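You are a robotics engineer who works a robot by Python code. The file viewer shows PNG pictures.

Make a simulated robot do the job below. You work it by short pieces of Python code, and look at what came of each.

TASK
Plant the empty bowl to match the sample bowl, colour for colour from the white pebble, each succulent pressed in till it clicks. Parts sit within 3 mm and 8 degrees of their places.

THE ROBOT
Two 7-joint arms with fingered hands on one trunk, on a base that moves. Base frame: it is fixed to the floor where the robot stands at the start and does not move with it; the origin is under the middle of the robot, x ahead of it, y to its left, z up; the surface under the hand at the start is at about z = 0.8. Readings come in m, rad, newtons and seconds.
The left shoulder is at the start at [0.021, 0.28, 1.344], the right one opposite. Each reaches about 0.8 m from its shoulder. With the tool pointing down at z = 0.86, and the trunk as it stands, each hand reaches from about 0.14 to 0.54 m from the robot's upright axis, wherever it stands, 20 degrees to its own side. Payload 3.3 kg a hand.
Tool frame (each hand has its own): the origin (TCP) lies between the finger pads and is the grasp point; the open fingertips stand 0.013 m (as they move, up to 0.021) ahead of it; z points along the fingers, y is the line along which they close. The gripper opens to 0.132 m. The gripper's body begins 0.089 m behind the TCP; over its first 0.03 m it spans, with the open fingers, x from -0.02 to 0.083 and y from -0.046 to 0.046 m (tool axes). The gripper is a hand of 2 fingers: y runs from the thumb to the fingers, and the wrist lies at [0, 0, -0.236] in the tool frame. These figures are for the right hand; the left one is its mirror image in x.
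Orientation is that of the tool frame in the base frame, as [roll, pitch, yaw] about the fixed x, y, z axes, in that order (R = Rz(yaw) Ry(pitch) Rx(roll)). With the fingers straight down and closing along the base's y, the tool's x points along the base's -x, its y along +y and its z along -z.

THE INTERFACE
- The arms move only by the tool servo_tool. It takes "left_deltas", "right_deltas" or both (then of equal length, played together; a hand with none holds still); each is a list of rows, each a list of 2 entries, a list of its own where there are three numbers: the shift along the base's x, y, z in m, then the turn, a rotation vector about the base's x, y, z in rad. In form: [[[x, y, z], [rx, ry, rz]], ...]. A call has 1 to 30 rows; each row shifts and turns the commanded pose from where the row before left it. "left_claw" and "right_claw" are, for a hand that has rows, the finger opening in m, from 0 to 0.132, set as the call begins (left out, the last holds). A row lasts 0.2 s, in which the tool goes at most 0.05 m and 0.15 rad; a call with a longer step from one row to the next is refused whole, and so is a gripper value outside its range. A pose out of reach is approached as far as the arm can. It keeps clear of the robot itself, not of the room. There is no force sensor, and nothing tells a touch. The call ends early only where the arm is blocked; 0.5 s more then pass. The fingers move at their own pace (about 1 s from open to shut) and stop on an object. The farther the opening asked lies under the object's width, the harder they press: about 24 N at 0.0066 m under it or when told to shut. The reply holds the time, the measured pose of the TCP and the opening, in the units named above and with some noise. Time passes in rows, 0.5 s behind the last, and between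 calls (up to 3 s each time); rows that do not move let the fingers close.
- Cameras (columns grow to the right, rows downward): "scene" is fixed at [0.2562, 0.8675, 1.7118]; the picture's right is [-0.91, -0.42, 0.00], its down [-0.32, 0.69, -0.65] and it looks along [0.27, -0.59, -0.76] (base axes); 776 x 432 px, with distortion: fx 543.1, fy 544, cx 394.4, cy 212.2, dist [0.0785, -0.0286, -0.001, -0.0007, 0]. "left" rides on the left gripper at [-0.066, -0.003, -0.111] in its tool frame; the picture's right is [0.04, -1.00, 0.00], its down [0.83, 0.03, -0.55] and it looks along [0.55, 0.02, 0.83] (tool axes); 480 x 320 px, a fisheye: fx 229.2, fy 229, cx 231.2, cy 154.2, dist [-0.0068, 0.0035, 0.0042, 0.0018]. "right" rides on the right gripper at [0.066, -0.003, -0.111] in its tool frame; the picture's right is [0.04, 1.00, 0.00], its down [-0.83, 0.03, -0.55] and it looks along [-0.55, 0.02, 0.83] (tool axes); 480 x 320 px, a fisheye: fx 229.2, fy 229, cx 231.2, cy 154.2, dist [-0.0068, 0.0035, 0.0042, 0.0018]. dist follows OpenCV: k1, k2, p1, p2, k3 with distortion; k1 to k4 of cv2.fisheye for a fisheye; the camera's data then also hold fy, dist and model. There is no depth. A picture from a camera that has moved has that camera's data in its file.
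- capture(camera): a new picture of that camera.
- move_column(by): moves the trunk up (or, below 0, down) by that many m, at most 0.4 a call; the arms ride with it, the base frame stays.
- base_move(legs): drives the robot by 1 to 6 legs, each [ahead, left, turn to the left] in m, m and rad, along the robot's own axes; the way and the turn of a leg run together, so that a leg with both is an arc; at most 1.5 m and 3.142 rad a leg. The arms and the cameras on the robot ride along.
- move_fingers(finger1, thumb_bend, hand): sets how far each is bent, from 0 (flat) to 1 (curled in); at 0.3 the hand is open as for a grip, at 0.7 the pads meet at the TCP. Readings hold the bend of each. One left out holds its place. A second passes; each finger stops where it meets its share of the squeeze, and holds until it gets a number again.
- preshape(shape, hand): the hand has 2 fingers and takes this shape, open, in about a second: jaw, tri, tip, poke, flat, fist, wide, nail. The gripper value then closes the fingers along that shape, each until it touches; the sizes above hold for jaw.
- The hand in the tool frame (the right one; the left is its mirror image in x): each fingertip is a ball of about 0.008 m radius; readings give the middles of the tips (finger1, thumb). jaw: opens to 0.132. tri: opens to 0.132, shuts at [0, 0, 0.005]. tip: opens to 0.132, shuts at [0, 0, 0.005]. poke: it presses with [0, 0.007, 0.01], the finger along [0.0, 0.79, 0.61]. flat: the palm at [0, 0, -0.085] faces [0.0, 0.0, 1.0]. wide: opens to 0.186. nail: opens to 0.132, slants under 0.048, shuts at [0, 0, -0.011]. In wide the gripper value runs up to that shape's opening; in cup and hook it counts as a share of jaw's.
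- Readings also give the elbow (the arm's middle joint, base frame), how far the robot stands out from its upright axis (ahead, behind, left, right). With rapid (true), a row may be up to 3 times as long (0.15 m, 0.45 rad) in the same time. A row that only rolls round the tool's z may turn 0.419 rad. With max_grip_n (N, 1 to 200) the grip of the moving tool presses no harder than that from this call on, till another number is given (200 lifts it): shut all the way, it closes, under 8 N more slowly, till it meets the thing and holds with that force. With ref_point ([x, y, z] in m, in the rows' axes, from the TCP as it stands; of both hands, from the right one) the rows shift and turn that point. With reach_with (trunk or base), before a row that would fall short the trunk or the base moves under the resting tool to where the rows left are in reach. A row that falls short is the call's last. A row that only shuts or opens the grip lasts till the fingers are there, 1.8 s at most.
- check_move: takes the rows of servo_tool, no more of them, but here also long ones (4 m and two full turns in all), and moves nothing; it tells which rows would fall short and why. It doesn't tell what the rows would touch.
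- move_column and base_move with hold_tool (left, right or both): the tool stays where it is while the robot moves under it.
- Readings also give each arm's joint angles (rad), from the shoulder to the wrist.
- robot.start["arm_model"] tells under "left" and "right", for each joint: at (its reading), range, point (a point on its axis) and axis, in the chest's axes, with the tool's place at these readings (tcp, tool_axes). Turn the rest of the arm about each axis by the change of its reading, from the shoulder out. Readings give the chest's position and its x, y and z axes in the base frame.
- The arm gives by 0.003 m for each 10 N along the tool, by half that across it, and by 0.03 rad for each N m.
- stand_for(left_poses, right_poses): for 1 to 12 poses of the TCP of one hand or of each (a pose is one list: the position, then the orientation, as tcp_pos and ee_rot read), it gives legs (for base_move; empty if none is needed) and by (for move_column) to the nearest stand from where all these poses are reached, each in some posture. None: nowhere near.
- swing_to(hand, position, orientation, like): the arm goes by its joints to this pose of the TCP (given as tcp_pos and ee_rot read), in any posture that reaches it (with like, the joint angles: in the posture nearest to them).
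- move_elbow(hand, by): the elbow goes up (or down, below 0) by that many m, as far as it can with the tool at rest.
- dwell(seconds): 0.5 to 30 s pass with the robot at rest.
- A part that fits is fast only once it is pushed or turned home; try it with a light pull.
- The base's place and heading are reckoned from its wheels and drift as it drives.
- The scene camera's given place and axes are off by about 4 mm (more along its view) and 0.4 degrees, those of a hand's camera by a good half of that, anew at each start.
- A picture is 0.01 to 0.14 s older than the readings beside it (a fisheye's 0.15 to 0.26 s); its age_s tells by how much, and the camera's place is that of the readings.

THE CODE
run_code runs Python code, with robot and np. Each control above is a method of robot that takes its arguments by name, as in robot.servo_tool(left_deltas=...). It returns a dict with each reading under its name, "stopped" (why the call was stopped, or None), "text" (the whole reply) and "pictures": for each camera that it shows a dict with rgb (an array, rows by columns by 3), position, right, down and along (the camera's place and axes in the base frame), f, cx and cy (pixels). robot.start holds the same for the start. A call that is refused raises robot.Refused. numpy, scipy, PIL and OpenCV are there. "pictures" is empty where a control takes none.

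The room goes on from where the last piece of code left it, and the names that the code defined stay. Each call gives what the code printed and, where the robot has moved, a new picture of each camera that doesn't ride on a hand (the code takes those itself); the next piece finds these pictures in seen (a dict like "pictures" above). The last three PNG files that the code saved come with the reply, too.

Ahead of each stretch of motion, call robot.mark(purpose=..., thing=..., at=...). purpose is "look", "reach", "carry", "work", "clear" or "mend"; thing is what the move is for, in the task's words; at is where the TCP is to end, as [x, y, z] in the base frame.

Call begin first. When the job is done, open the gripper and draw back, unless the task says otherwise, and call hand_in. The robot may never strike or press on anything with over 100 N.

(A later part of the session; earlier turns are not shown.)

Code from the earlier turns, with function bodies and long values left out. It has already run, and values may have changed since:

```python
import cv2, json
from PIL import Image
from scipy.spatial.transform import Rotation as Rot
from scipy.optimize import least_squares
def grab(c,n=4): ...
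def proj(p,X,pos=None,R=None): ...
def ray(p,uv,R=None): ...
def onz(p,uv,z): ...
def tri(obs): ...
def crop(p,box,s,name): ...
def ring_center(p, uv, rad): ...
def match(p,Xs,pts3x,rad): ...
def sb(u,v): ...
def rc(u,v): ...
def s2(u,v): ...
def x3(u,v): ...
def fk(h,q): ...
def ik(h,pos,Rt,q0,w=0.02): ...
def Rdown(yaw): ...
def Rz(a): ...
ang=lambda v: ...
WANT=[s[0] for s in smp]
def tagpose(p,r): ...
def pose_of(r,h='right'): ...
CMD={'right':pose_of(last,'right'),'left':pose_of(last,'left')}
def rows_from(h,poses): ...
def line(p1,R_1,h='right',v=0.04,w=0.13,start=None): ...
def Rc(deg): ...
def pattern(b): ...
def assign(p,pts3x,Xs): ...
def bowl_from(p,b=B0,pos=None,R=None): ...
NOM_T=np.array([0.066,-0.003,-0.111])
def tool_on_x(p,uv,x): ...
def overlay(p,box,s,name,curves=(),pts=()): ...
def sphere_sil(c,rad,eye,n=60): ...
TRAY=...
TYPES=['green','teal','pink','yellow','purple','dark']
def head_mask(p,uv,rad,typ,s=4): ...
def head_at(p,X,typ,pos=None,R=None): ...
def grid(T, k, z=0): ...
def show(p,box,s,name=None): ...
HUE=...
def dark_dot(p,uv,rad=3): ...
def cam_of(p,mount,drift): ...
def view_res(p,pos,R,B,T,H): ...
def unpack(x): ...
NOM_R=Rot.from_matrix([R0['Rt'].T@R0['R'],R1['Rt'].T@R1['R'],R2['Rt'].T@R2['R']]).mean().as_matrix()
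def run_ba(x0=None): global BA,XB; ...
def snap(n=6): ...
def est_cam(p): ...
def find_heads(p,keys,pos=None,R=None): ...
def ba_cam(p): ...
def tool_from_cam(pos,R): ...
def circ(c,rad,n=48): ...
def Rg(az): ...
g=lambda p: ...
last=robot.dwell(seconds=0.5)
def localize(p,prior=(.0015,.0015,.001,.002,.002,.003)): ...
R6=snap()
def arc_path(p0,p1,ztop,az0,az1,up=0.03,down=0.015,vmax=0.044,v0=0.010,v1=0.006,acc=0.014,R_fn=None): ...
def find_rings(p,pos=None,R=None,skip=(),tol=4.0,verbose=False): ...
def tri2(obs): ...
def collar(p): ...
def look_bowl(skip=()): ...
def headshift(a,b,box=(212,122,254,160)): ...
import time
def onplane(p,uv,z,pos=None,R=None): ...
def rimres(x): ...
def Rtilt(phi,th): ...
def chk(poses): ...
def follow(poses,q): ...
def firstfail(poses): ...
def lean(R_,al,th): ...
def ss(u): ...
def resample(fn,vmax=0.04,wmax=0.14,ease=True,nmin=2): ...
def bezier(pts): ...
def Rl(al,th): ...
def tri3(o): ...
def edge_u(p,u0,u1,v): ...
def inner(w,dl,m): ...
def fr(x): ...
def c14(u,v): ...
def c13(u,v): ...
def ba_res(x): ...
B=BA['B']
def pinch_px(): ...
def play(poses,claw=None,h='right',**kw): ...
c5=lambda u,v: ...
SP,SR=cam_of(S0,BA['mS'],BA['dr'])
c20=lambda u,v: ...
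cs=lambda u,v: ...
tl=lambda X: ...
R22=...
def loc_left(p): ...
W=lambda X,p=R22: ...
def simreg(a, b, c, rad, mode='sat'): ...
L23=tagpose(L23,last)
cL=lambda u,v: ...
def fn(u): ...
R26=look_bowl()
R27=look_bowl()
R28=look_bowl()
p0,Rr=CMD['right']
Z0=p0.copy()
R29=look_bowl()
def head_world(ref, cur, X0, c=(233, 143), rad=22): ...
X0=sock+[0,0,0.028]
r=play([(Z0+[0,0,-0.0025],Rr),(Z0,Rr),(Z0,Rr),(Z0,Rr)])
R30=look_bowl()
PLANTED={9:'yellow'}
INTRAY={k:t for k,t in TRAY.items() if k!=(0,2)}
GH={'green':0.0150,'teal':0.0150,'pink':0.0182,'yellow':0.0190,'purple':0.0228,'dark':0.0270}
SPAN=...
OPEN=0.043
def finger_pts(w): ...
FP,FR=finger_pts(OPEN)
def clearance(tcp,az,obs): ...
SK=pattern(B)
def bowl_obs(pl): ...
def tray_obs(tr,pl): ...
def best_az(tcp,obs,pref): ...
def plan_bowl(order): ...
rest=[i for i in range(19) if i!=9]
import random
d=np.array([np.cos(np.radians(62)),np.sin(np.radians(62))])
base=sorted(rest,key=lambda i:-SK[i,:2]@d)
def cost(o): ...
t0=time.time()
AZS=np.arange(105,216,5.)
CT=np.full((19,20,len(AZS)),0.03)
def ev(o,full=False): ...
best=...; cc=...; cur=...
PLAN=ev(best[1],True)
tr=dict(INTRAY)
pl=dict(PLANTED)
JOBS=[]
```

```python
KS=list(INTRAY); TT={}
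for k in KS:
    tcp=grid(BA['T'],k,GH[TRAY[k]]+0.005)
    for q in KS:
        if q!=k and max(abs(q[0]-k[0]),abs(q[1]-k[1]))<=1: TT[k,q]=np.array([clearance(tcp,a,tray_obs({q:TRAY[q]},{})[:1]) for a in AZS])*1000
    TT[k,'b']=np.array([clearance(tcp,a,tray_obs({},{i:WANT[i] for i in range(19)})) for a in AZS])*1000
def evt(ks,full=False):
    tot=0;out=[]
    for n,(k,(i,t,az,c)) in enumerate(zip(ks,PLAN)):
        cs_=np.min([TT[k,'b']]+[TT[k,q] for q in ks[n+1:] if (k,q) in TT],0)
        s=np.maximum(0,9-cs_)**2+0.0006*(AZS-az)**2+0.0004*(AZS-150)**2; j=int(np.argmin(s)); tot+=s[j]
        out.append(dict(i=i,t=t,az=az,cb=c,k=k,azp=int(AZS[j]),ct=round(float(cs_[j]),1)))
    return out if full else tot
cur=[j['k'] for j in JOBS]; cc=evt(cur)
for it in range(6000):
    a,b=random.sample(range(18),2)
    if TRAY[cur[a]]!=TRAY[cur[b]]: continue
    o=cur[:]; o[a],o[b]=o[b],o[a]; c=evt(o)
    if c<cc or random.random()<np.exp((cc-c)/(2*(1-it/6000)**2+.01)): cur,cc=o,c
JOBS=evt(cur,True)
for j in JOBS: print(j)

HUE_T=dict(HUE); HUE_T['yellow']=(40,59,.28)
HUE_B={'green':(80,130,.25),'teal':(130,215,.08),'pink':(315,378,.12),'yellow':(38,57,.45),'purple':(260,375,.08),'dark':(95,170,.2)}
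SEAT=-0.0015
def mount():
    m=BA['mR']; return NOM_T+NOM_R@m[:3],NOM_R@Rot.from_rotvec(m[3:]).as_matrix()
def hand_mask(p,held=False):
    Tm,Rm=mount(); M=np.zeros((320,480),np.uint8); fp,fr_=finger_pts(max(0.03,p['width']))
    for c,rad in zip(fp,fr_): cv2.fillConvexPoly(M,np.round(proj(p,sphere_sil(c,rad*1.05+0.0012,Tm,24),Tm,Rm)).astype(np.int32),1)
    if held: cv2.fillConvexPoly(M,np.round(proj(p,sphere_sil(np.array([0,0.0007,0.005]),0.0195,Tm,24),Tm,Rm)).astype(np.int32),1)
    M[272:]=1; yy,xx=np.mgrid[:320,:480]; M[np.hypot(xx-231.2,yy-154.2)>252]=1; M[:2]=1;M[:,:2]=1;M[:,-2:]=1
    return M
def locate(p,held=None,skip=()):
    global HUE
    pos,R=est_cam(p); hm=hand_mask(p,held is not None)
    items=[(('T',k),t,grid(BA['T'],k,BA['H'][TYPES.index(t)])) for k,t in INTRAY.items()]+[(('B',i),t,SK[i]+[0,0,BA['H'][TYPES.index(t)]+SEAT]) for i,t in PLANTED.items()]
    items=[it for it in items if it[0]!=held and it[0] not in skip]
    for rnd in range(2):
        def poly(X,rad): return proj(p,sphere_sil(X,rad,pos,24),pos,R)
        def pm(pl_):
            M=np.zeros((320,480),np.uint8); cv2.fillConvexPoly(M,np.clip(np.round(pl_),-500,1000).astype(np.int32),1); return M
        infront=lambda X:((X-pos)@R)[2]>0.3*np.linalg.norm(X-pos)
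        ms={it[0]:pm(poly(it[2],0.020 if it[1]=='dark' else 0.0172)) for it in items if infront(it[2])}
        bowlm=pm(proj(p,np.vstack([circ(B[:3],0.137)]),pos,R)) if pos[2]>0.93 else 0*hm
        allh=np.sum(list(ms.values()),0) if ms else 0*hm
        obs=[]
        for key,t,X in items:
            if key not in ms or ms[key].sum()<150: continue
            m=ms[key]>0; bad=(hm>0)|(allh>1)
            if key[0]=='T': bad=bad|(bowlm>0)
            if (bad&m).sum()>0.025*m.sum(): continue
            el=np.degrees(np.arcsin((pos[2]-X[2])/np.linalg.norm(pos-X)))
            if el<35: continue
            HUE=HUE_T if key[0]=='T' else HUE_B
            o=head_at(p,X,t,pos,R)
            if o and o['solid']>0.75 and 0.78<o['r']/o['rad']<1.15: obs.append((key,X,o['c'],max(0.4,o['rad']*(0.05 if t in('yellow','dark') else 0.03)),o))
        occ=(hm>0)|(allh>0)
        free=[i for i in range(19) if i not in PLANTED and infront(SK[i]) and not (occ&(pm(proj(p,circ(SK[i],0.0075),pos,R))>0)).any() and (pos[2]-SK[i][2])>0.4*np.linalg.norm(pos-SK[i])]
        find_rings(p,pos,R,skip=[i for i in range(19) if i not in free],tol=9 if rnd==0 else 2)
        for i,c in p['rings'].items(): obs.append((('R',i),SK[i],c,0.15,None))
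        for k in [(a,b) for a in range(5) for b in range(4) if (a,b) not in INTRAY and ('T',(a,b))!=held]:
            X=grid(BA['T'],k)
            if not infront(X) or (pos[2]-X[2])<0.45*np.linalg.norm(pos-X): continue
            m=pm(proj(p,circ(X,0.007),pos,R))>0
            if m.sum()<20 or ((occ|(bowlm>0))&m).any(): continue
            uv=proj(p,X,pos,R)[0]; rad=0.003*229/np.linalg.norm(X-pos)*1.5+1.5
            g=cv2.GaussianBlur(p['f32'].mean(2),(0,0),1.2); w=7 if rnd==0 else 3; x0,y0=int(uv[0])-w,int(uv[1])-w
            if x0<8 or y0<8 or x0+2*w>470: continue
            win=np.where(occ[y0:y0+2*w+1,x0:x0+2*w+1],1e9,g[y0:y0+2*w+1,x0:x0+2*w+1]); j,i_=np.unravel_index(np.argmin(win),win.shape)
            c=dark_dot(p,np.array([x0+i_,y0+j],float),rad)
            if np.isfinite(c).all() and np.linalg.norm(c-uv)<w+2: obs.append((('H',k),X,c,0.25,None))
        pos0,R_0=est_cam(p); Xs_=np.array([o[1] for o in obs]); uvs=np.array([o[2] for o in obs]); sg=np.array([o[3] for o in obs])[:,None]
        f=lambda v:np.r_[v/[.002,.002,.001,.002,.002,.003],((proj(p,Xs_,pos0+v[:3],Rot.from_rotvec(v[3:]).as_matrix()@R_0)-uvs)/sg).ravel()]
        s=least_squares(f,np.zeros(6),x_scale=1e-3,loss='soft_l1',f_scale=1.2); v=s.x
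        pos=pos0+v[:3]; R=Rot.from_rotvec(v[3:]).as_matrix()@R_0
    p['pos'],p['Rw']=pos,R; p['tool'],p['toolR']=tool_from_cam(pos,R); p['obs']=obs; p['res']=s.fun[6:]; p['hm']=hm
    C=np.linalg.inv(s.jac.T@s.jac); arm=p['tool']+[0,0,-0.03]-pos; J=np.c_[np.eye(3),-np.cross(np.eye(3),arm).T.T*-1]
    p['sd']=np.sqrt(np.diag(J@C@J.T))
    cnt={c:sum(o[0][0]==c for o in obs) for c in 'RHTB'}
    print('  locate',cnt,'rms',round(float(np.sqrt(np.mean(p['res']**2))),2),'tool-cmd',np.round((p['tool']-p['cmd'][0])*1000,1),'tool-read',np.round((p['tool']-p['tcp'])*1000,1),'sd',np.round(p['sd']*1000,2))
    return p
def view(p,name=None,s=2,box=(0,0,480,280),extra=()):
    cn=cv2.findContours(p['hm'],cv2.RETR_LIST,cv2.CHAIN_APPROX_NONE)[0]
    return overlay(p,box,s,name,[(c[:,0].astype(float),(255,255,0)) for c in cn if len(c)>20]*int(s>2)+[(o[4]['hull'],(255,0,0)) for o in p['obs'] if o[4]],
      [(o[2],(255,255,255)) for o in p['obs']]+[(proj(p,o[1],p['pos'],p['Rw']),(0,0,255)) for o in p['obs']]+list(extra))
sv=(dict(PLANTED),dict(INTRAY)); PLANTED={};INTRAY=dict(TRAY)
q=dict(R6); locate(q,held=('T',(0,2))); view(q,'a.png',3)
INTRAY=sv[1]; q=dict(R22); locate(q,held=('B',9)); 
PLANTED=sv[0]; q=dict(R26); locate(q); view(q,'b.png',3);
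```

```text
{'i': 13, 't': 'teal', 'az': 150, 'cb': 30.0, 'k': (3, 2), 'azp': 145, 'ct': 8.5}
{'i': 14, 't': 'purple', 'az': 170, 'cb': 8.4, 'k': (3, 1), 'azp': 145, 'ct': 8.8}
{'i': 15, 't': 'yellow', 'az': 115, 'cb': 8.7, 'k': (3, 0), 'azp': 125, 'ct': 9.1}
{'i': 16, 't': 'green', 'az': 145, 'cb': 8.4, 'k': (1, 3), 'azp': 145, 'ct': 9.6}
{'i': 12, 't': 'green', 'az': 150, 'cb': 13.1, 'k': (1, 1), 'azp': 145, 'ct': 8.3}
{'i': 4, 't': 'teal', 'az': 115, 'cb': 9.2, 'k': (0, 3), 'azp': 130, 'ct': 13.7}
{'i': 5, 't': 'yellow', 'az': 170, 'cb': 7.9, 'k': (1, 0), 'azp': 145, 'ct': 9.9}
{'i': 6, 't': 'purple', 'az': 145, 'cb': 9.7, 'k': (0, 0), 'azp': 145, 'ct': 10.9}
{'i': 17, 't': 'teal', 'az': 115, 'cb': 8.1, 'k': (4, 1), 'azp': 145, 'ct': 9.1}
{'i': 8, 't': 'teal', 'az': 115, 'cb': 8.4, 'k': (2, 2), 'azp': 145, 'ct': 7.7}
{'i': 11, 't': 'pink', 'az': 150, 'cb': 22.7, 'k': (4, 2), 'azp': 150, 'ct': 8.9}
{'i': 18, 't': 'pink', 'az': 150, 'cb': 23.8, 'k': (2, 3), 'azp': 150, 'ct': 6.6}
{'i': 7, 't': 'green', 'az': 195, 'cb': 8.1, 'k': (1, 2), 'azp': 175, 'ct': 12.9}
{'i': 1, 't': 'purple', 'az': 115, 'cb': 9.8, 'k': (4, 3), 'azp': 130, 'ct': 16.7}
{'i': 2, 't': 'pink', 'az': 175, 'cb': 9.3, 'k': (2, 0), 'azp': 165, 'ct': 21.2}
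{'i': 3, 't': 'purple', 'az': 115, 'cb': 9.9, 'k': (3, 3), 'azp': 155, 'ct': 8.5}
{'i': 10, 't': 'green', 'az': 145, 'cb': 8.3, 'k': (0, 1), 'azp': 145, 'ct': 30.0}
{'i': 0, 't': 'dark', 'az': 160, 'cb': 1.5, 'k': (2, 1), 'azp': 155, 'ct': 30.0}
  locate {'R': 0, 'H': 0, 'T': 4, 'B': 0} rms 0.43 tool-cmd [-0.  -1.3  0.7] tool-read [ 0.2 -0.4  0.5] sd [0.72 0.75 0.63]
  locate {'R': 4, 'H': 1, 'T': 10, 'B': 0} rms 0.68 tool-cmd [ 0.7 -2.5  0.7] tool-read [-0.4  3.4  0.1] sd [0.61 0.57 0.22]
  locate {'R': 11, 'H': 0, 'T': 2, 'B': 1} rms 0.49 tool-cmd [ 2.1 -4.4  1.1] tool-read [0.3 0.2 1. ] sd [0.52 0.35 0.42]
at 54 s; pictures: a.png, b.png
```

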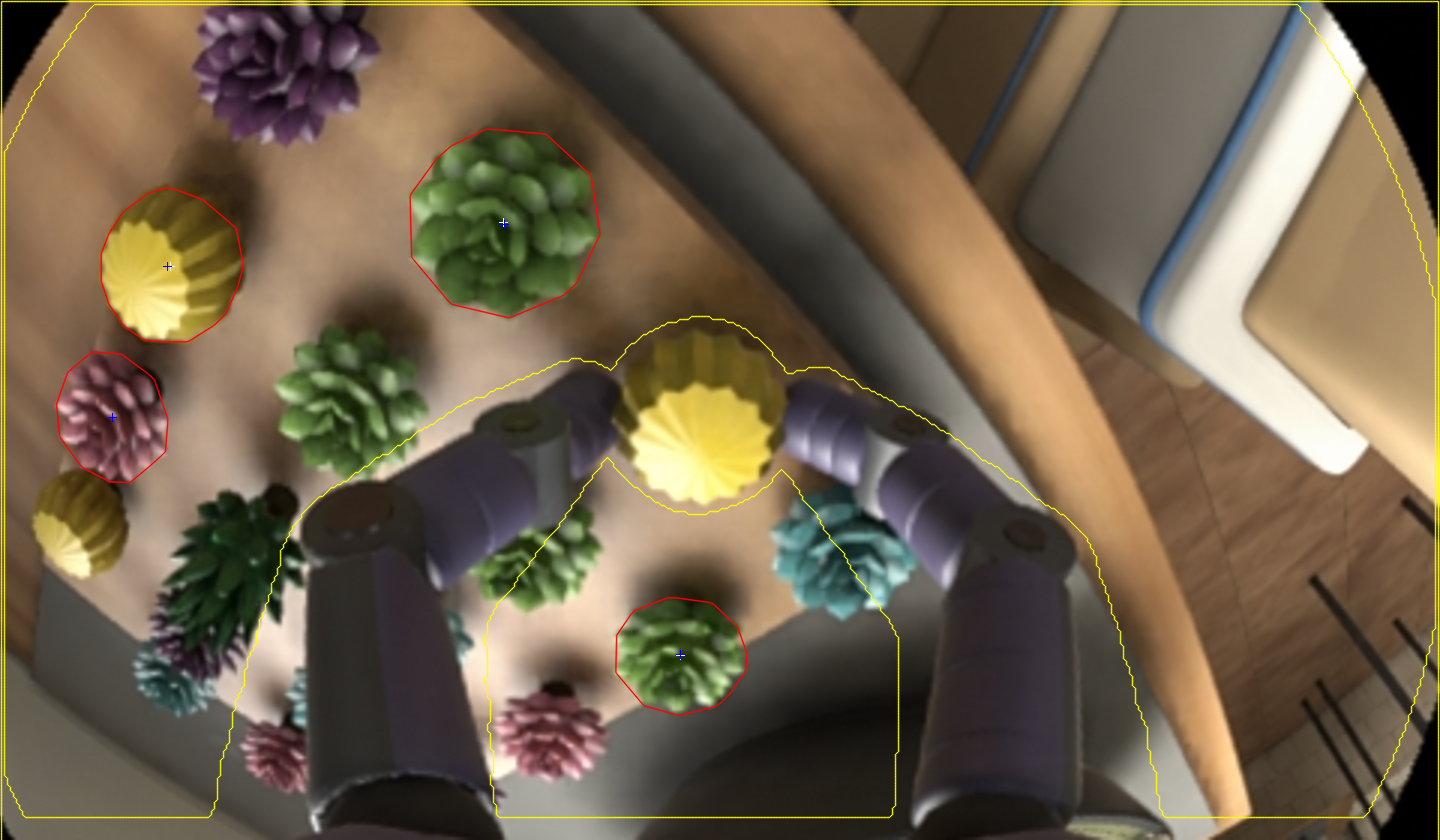

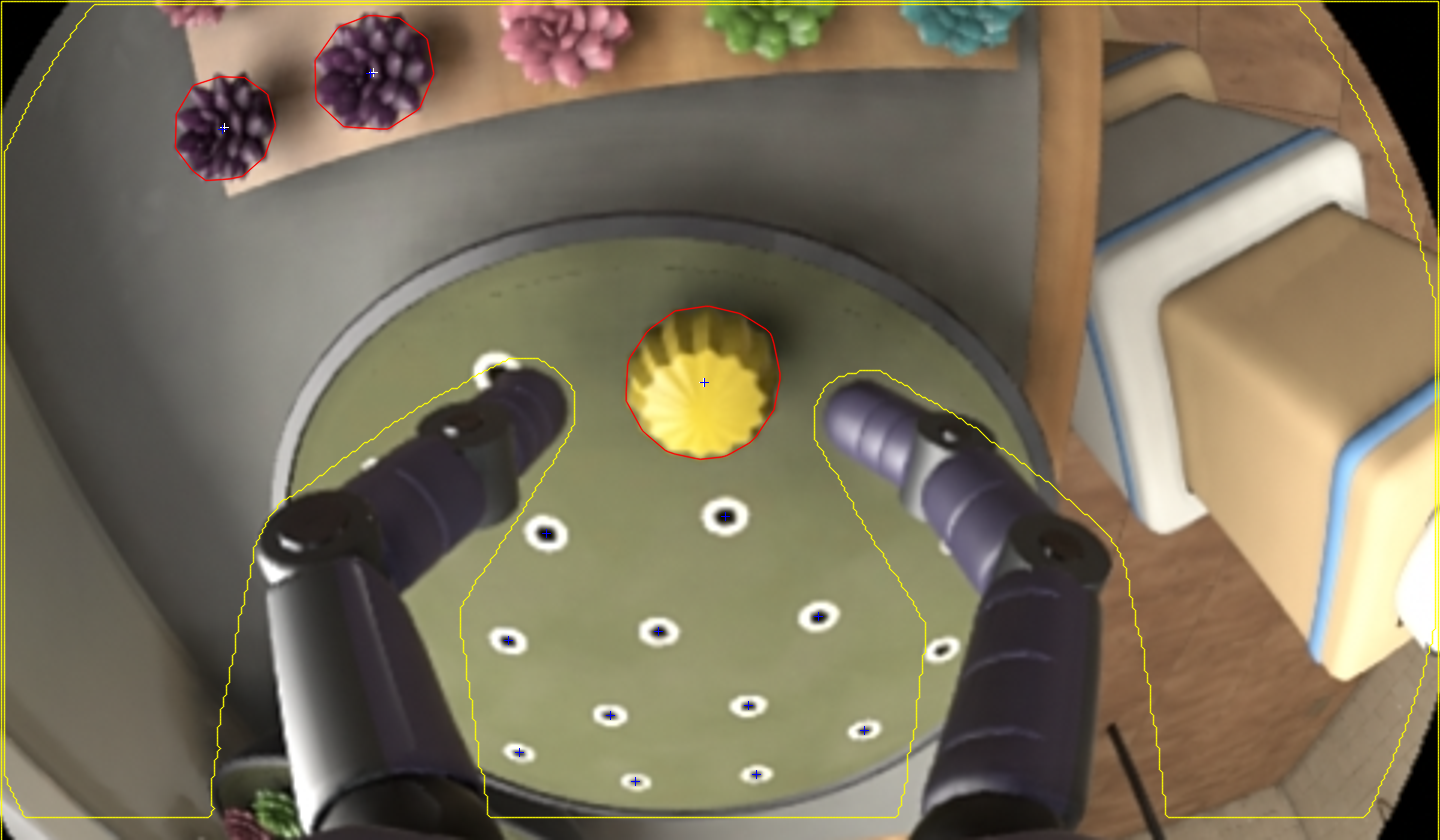

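```python
ERR=[(np.array([0.406,0.06,0.86]),np.array([0.5,-3.2,0.7])/1000),(np.array([0.464,0.208,0.92]),np.array([1.5,-4.5,0.5])/1000),(np.array([0.492,0.36,0.95]),np.array([0.5,-3.8,0.8])/1000)]
def err_at(X):
    w=np.array([1/(0.04**2+np.sum((X[:2]-a[:2])**2))**2 for a,_ in ERR]); return (w[:,None]*np.array([e for _,e in ERR])).sum(0)/w.sum()
AZ=180.
def az_of(Rr): return np.degrees(np.arctan2(Rr[1,1],Rr[0,1]))%360
def path_clear(P,skipT=None,skipB=None,heldt=None,w=None):
    global FP,FR
    sv=FP,FR; FP,FR=finger_pts(w or OPEN)
    obs=tray_obs({k:t for k,t in INTRAY.items() if k!=skipT},{i:t for i,t in PLANTED.items() if i!=skipB}); best=(1,None)
    Q=[CMD['right']]+P
    for n,(a,b) in enumerate(zip(Q[:-1],Q[1:])):
        for u in (0.25,0.5,0.75,1):
            p=a[0]+(b[0]-a[0])*u; p=p+err_at(p); c=clearance(p,az_of(a[1])+(az_of(b[1])-az_of(a[1]))*u,obs)
            if heldt:
                zc=p[2]-GH[heldt]-0.005
                for cc,rad,z0,z1 in obs:
                    d=np.hypot(*(p[:2]-cc[:2]))
                    c=min(c,np.hypot(max(d-rad-0.003,0),max(zc-0.0225-z1,0)),np.hypot(max(d-rad-0.0172,0),max(zc+SPAN[heldt][0]-z1,0)))
            if c<best[0]: best=(c,n)
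    FP,FR=sv
    return round(best[0]*1000,1),best[1]
def fl(v): return [float(x) for x in v]
NAME={'dark':'dark green'}
def nm(t): return NAME.get(t,t)+' succulent'
def shot(held=None,n=4):
    p=snap(n); locate(p,held); return p
def reach(j,prev,claw=OPEN):
    global AZ
    k,t=j['k'],j['t']; hole=grid(BA['T'],k); Rr=Rg(j['azp'])
    j['g']=hole+[0,0,GH[t]+0.005]-0.0006*Rr[:,1]
    hov=j['g']+[0,0,SPAN[t][1]-GH[t]+0.006]; p0,R_0=CMD['right']
    P=arc_path(p0,hov-err_at(hov),0.956,AZ,j['azp'],up=0.028,down=0.04,v1=0.005)
    cl=path_clear(P,skipT=k,skipB=prev); print('reach rows',len(P),'clearance',cl); assert cl[0]>2.5
    assert firstfail(P)[0] is None, firstfail(P)
    robot.mark(purpose='clear',thing=nm(PLANTED[prev]),at=fl(p0))
    play([CMD['right']],claw=claw)
    robot.mark(purpose='reach',thing=nm(t),at=fl(j['g']))
    play(P+[P[-1]]); AZ=j['azp']
    j['hov']=p=shot(); ERR.append((p['tool'],p['tool']-p['cmd'][0]))
    print('  hover off target',np.round((p['tool']-j['g'])*1000,1),'target seen',any(o[0]==('T',k) for o in p['obs']))
    return p
j=JOBS[0]; p=reach(j,9); view(p,'a.png',3);
```

```text
reach rows 10 clearance (np.float64(10.0), 0)
t=54.8 n=1 tcp=[0.4628 0.206  0.9145] err_mm=[ 0.8 -6.4  1.2] rot_mrad=[ 4.  5. -1.] w=0.0446 stopped=None
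t=57.9 n=11 tcp=[0.5673 0.0841 0.8709] err_mm=[ 2.1 -6.6  0.5] rot_mrad=[10.  5. -2.] w=0.0434 stopped=None
  locate {'R': 0, 'H': 1, 'T': 7, 'B': 0} rms 0.68 tool-cmd [ 1.6 -5.   0.2] tool-read [-0.5  1.6 -0.3] sd [0.66 0.61 0.34]
  hover off target [ 0.6 -1.1 14.6] target seen True
at 58 s; pictures: scene, a.png
```

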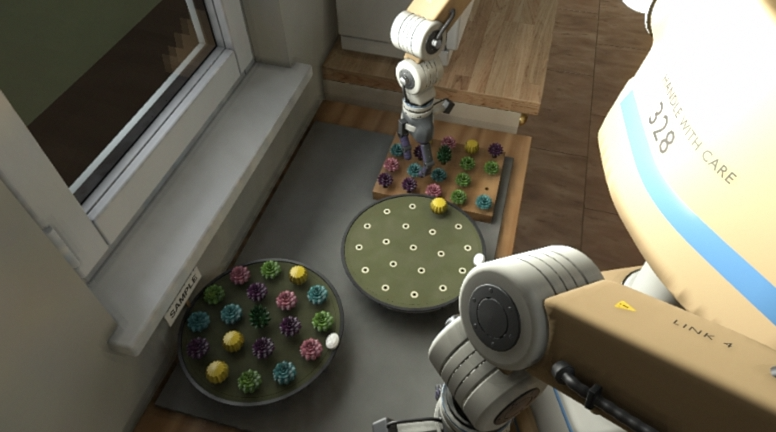

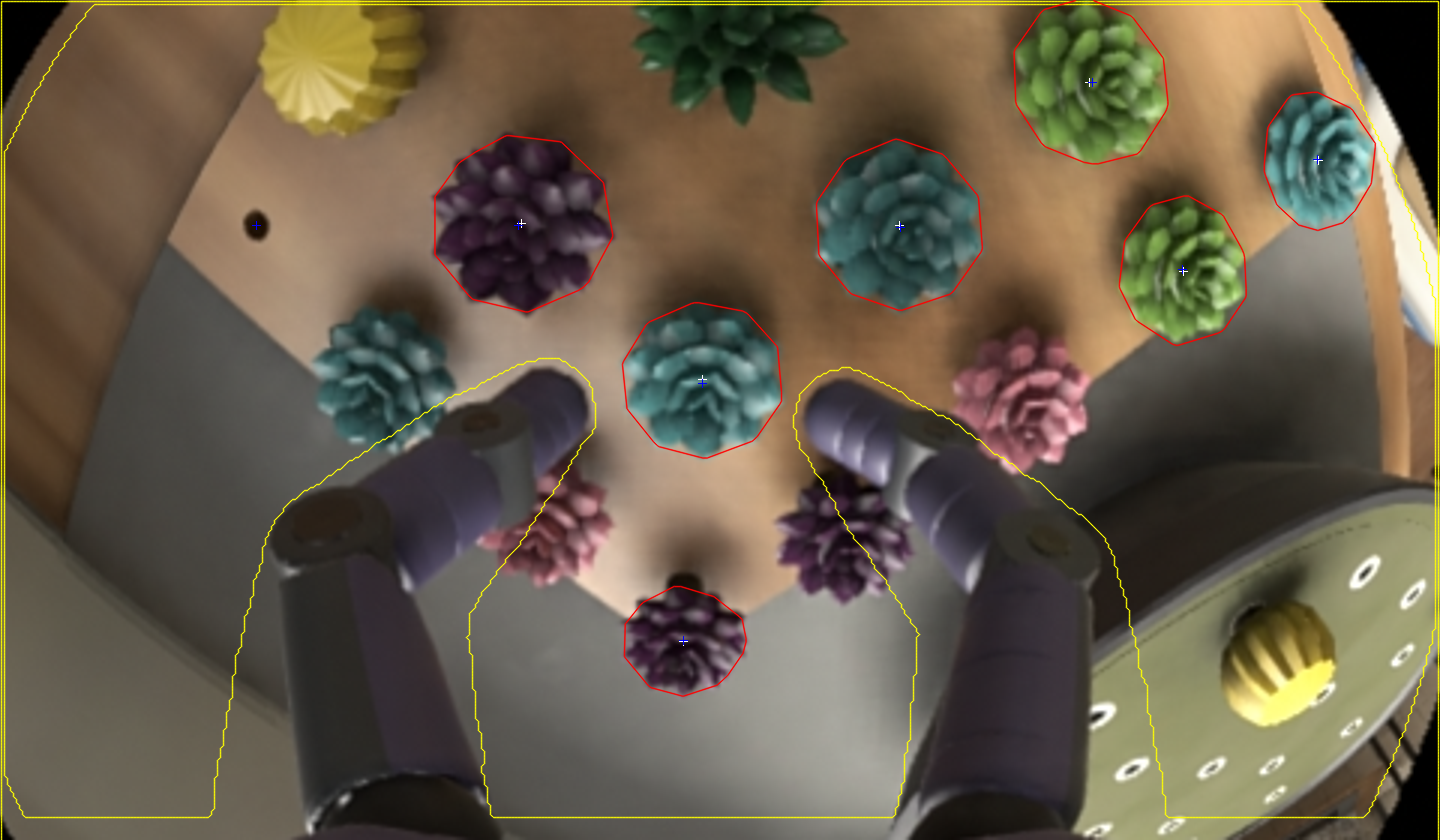

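```python
def pick(j):
    k,t=j['k'],j['t']; p=j['hov']; p0,Rr=CMD['right']; d=j['g']-p['tool']; tg=p0+d
    assert np.linalg.norm(d[:2])<0.006
    P=[(p0+np.r_[d[:2],d[2]*u],Rr) for u in (0.3,0.72,1)]
    play(P)
    r=play([CMD['right']],claw=0.0,max_grip_n=24)
    j['grasp']=p=shot(('T',k)); hole=grid(BA['T'],k)
    j['hold']=(hole-p['tool'])@p['toolR']; j['ax']=np.array([0,0,-1.])@p['toolR']; j['w']=r['right_width']
    print('  collar in tool',np.round(j['hold']*1000,1),'width',j['w'],r['right_fingertips'])
    return p
p=pick(j); view(p,'a.png',5,(100,50,380,230),[(pinch_px(),(255,0,255)),(proj(p,np.array([grid(BA['T'],j['k'],z) for z in (0,.01,.02)]),p['pos'],p['Rw']),(255,0,0))]);
```

```text
t=58.8 n=3 tcp=[0.5661 0.0866 0.8552] err_mm=[ 1.5 -5.3 -0.6] rot_mrad=[10.  5. -2.] w=0.0434 stopped=None
t=59.9 n=1 tcp=[0.5664 0.0867 0.8555] err_mm=[ 1.8 -5.2 -0.3] rot_mrad=[ 8.  4. -3.] w=0.0279 stopped=None
  locate {'R': 0, 'H': 1, 'T': 5, 'B': 0} rms 0.74 tool-cmd [ 1.6 -4.   1.7] tool-read [-0.2  1.1  2. ] sd [0.67 0.61 0.38]
  collar in tool [ 0.9 -0.  21.5] width 0.0279 [[-0.0001, 0.0211, 0.0044], [0.0006, -0.0215, 0.0039]]
at 60 s; pictures: scene, a.png
```

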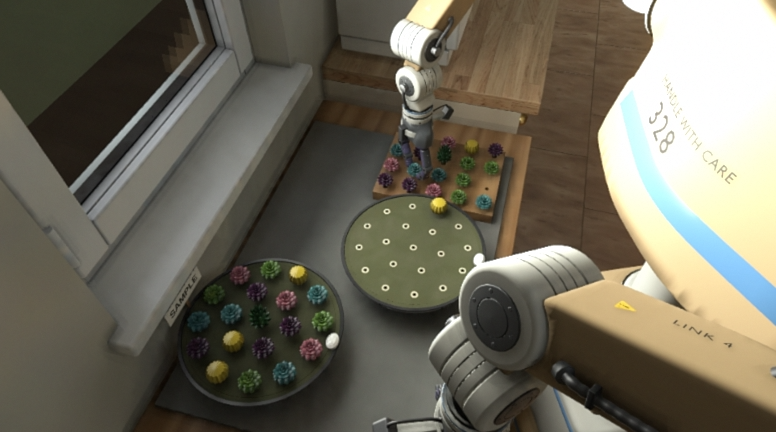

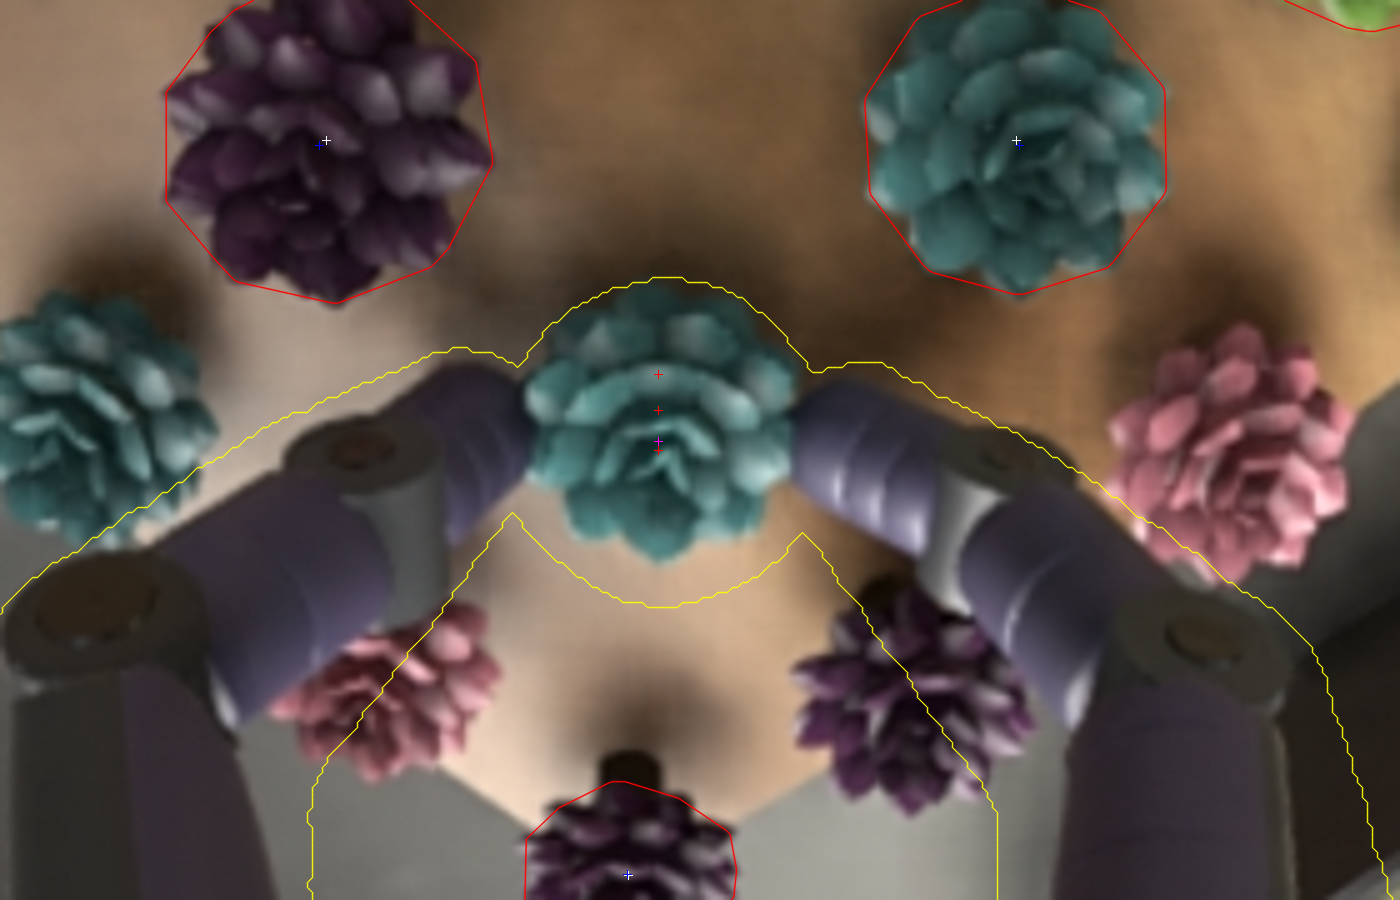

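```python
PIN=0.0225
def carry(j):
    global AZ
    k,t,i=j['k'],j['t'],j['i']; sock=SK[i]; Rr=Rg(j['az']); p0,_=CMD['right']
    hov=sock+[0,0,PIN+0.012]-Rc(j['az'])@j['hold']
    ztop=B[2]+0.033+0.010+j['hold'][2]+PIN
    P=arc_path(p0,hov-err_at(hov),ztop,AZ,j['az'],up=0.042,down=0.014,v0=0.006,v1=0.004)
    cl=path_clear(P,skipT=k,heldt=t,w=0.032); print('carry rows',len(P),'clearance',cl); assert cl[0]>2.5
    ff=firstfail(P+[(P[-1][0]-[0,0,0.043],Rr)]); assert ff[0] is None, ff
    robot.mark(purpose='carry',thing=nm(t),at=fl(hov-[0,0,PIN+0.012]))
    r=play(P+[P[-1]]); AZ=j['az']; del INTRAY[k]
    j['over']=p=shot(('B',i)); ERR.append((p['tool'],p['tool']-p['cmd'][0]))
    x,cc=simreg(j['grasp'],p,(232,136),20); j['slip']=x
    sh=np.array([-x[1]*0.00062,x[0]*0.00058,0])
    j['tipT']=j['hold']+PIN*j['ax']+sh*(np.hypot(*x[:2])<2.5)
    tip=p['tool']+p['toolR']@j['tipT']; j['e']=tip-sock
    print('  head shift in hand',np.round(x,3),'corr',round(float(cc),2),'width',r['right_width'],'| tip-sock',np.round(j['e']*1000,1),'ring seen',i in p['rings'])
    return p
def side(j,name):
    p=j['over']; S=grab('scene',10); L=tagpose(grab('left',10),last); L['frame']='B'
    pts=np.array([p['tool']+p['toolR']@j['tipT'],p['tool']+p['toolR']@j['hold'],SK[j['i']]]); ims=[]
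    sv=None
    pos,R=cam_of(L,BA['mL'],BA['dr']); L['pos'],L['Rw']=L23['pos'],L23['Rw']
    for q,pos,R in ((S,SP,SR),(L,L['pos'],L['Rw'])):
        c=np.round(proj(q,pts[1],pos,R)[0]).astype(int); ims.append(overlay(q,(c[0]-20,c[1]-20,c[0]+20,c[1]+20),18,None,[],[(proj(q,pts,pos,R),(255,0,0))]))
    Image.fromarray(np.hstack(ims)).save(name)
p=carry(j); view(p,'a.png',3); side(j,'b.png')
```

```text
carry rows 12 clearance (np.float64(8.9), 0)
t=63.5 n=13 tcp=[0.5675 0.3509 0.946 ] err_mm=[ 1.3 -5.6  1.7] rot_mrad=[ 7.  1. -4.] w=0.0278 stopped=None
  locate {'R': 7, 'H': 0, 'T': 0, 'B': 0} rms 0.3 tool-cmd [ 1.7 -4.   0.1] tool-read [ 0.4  1.6 -1.6] sd [0.6  0.55 0.29]
  head shift in hand [ 0.081  0.864 -0.035 -0.047] corr 0.82 width 0.0278 | tip-sock [ 1.5  0.4 11.3] ring seen False
at 63 s; pictures: scene, a.png, b.png
```

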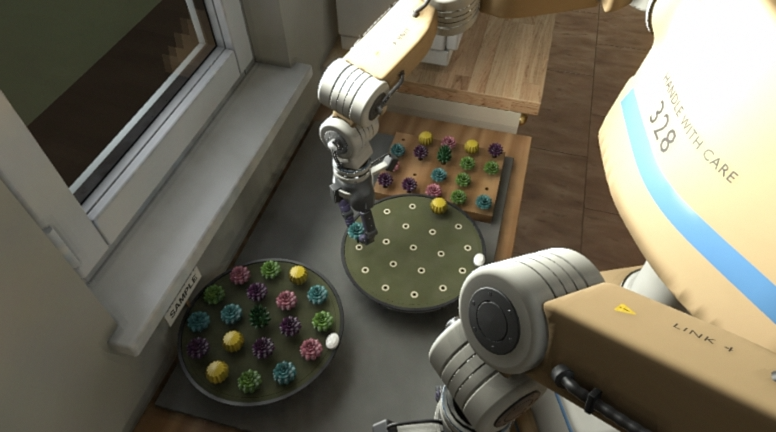

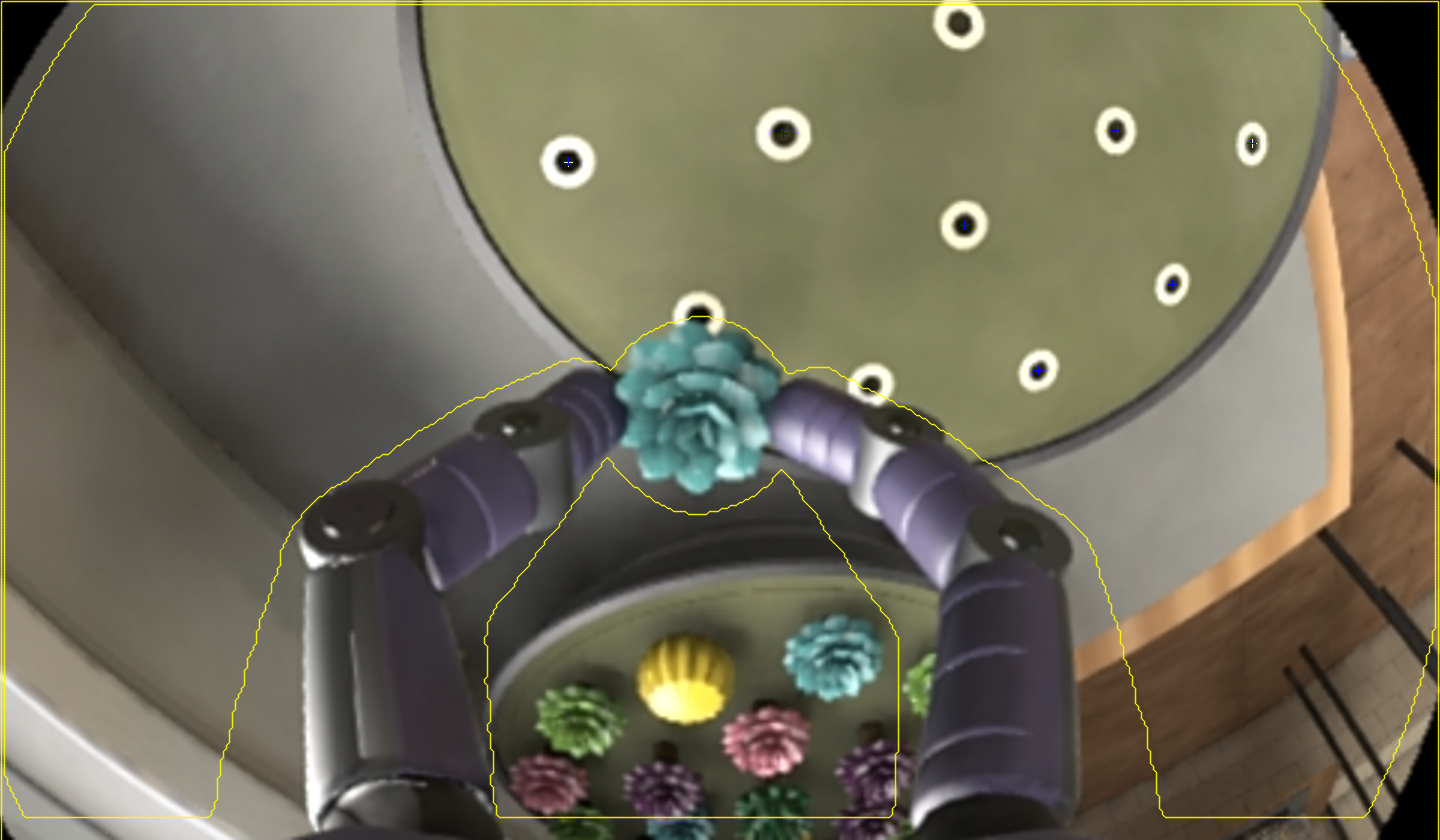

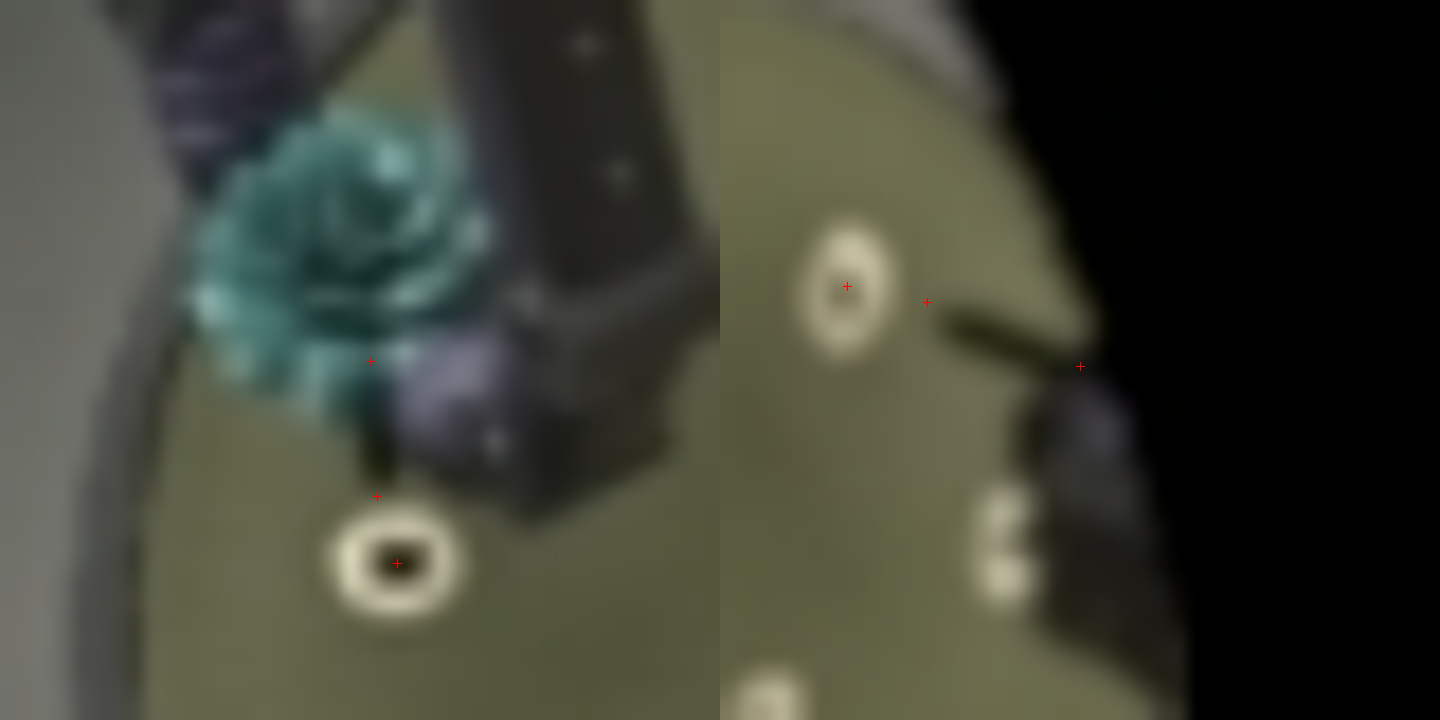

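```python
def enter(j,depth=0.008):
    p0,Rr=CMD['right']; e=j['e']; assert np.linalg.norm(e[:2])<0.005 and 0.007<e[2]<0.017
    D=e[2]+depth
    P=[(p0-np.r_[e[:2],D*u],Rr) for u in (0.12,0.4,0.72,1)]
    r=play(P+[P[-1]])
    j['in']=p=shot(('B',j['i'])); x,cc=simreg(j['over'],p,(232,136),20)
    j['e2']=p['tool']+p['toolR']@j['tipT']-SK[j['i']]
    print('  entered: tip-sock',np.round(j['e2']*1000,1),'head shift',np.round(x,3),'corr',round(float(cc),2),'width',r['right_width'])
    j['ok_in']=np.hypot(*x[:2])<1.5 and abs(x[2])<0.015
    return p
p=enter(j)
a=overlay(j['over'],(165,90,300,185),6,None);b=overlay(p,(165,90,300,185),6,None);Image.fromarray(np.hstack([a,b])).save('b.png')
```

```text
t=64.9 n=5 tcp=[0.5662 0.3519 0.9254] err_mm=[ 1.5 -4.2  0.4] rot_mrad=[ 7.  1. -4.] w=0.0278 stopped=None
  locate {'R': 7, 'H': 0, 'T': 0, 'B': 0} rms 0.24 tool-cmd [ 1.8 -4.1  0.3] tool-read [ 0.3  0.1 -0.1] sd [0.52 0.49 0.27]
  entered: tip-sock [ 0.1 -0.1 -7.8] head shift [ 0.042 -0.01   0.001 -0.   ] corr 0.99 width 0.0278
at 65 s; pictures: scene, b.png
```

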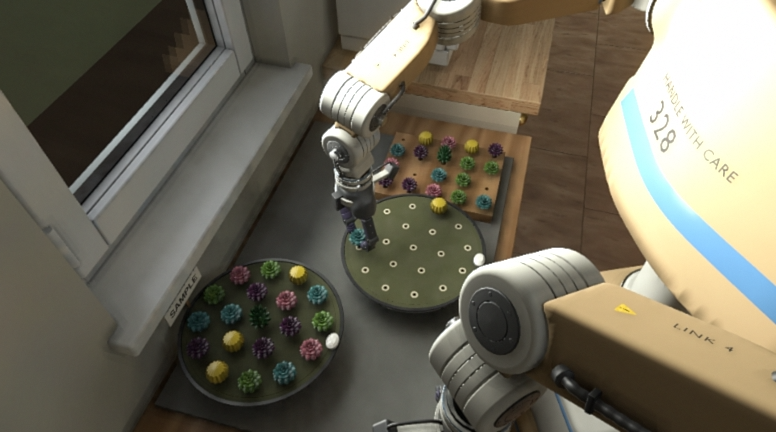

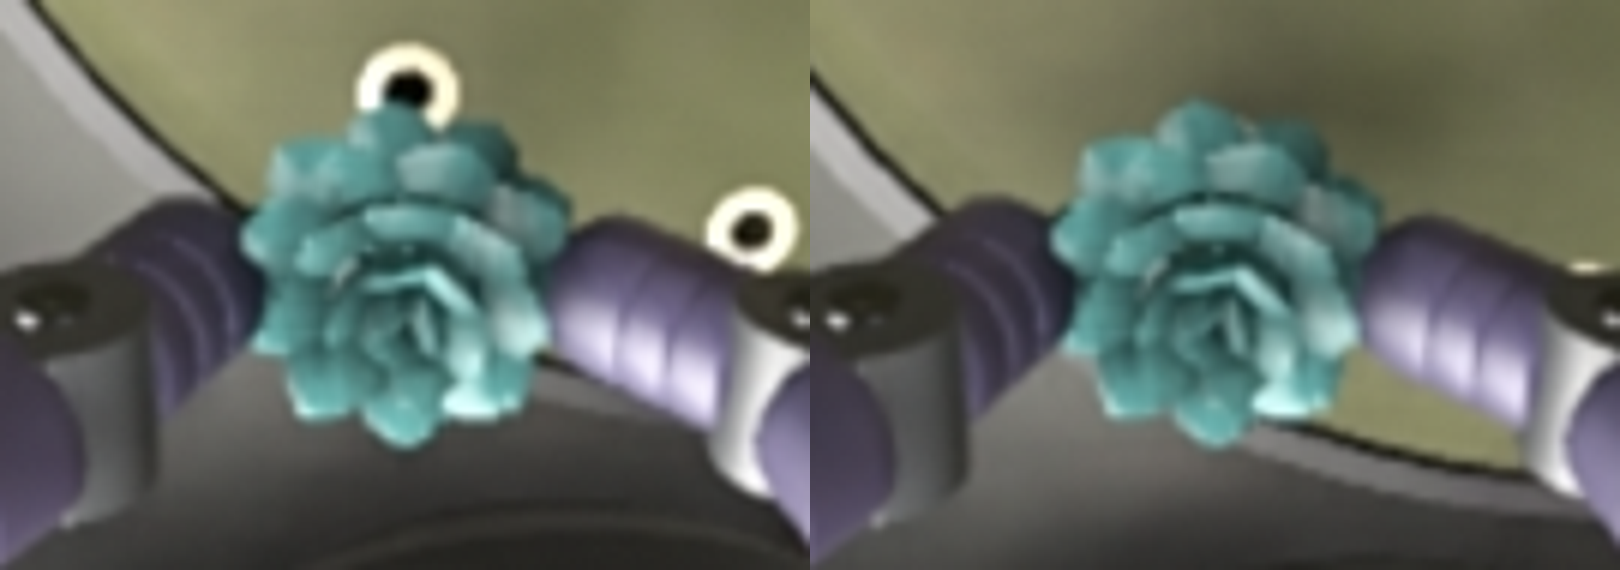

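```python
def press(j,over=0.0058):
    p=j['in']; p0,Rr=CMD['right']; e=j['e2']; zc=e[2]+PIN
    j['free']=p['tool'][2]-p0[2]
    robot.mark(purpose='work',thing=nm(j['t']),at=fl(p['tool']-[0,0,zc+0.002]))
    c=np.clip(e[:2],-0.0015,0.0015)*0.7
    zs=[zc-0.005,max(zc-0.011,0.002),-0.0012,-over*0.65,-over]
    P=[(p0-np.r_[c,zc-z],Rr) for z in zs]
    r=play(P+[P[-1]])
    j['pr']=q=shot(('B',j['i'])); x,cc=simreg(p,q,(232,136),20)
    col=(q['tool']+q['toolR']@j['hold']-SK[j['i']])[2]; give=q['tool'][2]-q['cmd'][0][2]-j['free']
    j['give']=give; j['pslip']=x[1]/0.92
    print('  pressed: give mm',round(give*1000,1),'slip mm',round(j['pslip'],1),'collar mm',round(col*1000+j['pslip'],1),np.round(x,3),'corr',round(float(cc),2),'width',r['right_width'])
    return q
q=press(j)
a=overlay(j['in'],(165,90,300,185),6,None);b=overlay(q,(165,90,300,185),6,None);Image.fromarray(np.hstack([a,b])).save('b.png')
```

```text
t=66.2 n=6 tcp=[0.5679 0.3507 0.9093] err_mm=[ 3.3 -5.5  4.8] rot_mrad=[ 8.  2. -2.] w=0.0279 stopped=None
  locate {'R': 7, 'H': 0, 'T': 0, 'B': 0} rms 0.37 tool-cmd [ 2.4 -3.9  3.9] tool-read [-0.9  1.6 -0.9] sd [0.44 0.46 0.25]
  pressed: give mm 3.6 slip mm 0.8 collar mm -1.4 [-0.145  0.693  0.007  0.008] corr 0.94 width 0.0279
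at 66 s; pictures: scene, b.png
```

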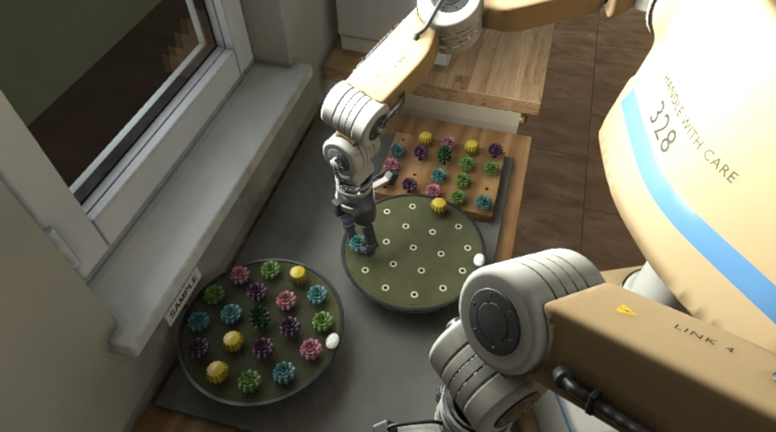

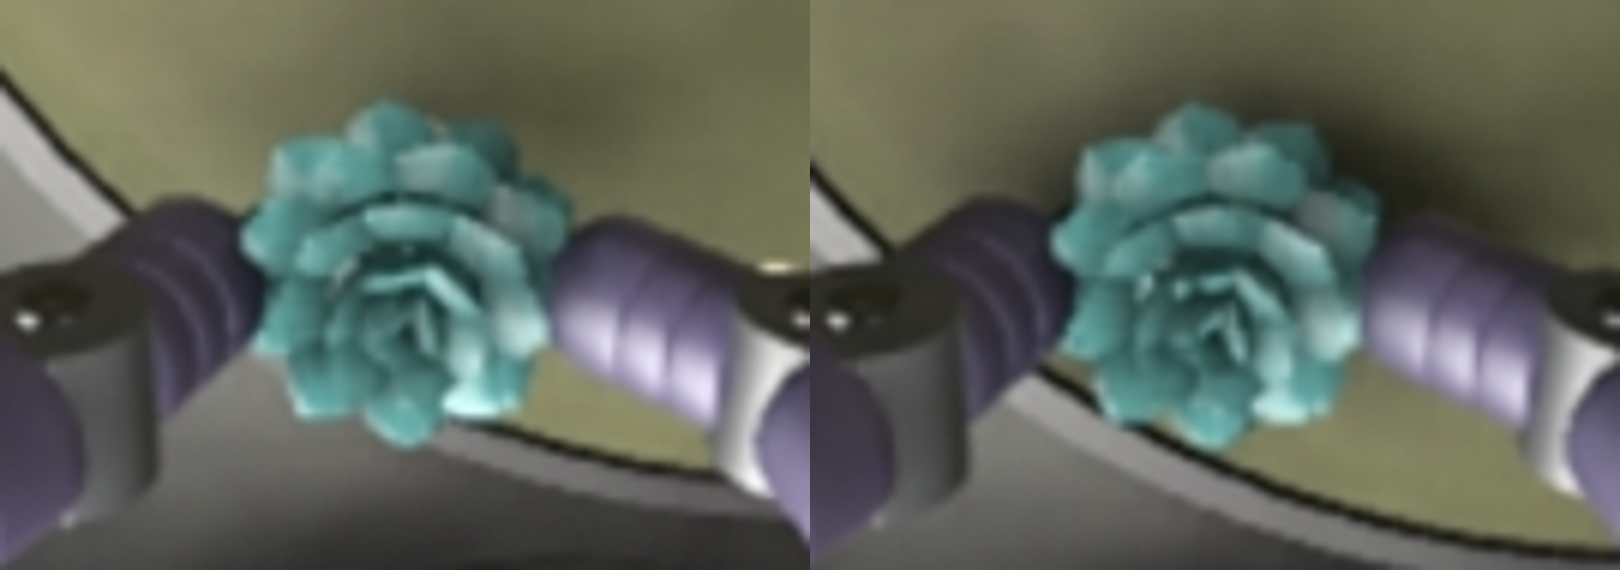

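```python
def pull(j,amt=0.0021):
    p0,Rr=CMD['right']; D=j['give']+amt; q=j['pr']
    r=play([(p0+[0,0,D*0.55],Rr),(p0+[0,0,D],Rr),(p0+[0,0,D],Rr)])
    j['pl']=u=shot(('B',j['i'])); x,cc=simreg(q,u,(232,136),20)
    rise=(u['tool'][2]-q['tool'][2])*1000; ten=-(u['tool'][2]-u['cmd'][0][2]-j['free'])*1000; head=rise+x[1]/0.92
    j['held']=bool(head<0.9 and cc>0.85); j['pullrep']=(round(rise,2),round(head,2),round(ten,2))
    print('  pulled: hand rose',round(rise,2),'head rose',round(head,2),'tension mm',round(ten,2),np.round(x,3),'corr',round(float(cc),2),'width',r['right_width'],'HOLDS' if j['held'] else 'CHECK')
    if j['held']: PLANTED[j['i']]=j['t']
    return u
u=pull(j)
```

```text
t=66.9 n=3 tcp=[0.5674 0.3514 0.9095] err_mm=[ 2.8 -4.8 -0.8] rot_mrad=[ 8.  3. -3.] w=0.0278 stopped=None
  locate {'R': 7, 'H': 0, 'T': 0, 'B': 0} rms 0.32 tool-cmd [ 2.4 -3.9 -1.2] tool-read [-0.4  0.9 -0.4] sd [0.47 0.45 0.25]
  pulled: hand rose 0.67 head rose 0.07 tension mm 1.43 [-0.135 -0.556 -0.007  0.004] corr 0.94 width 0.0278 HOLDS
at 67 s; pictures: scene
```

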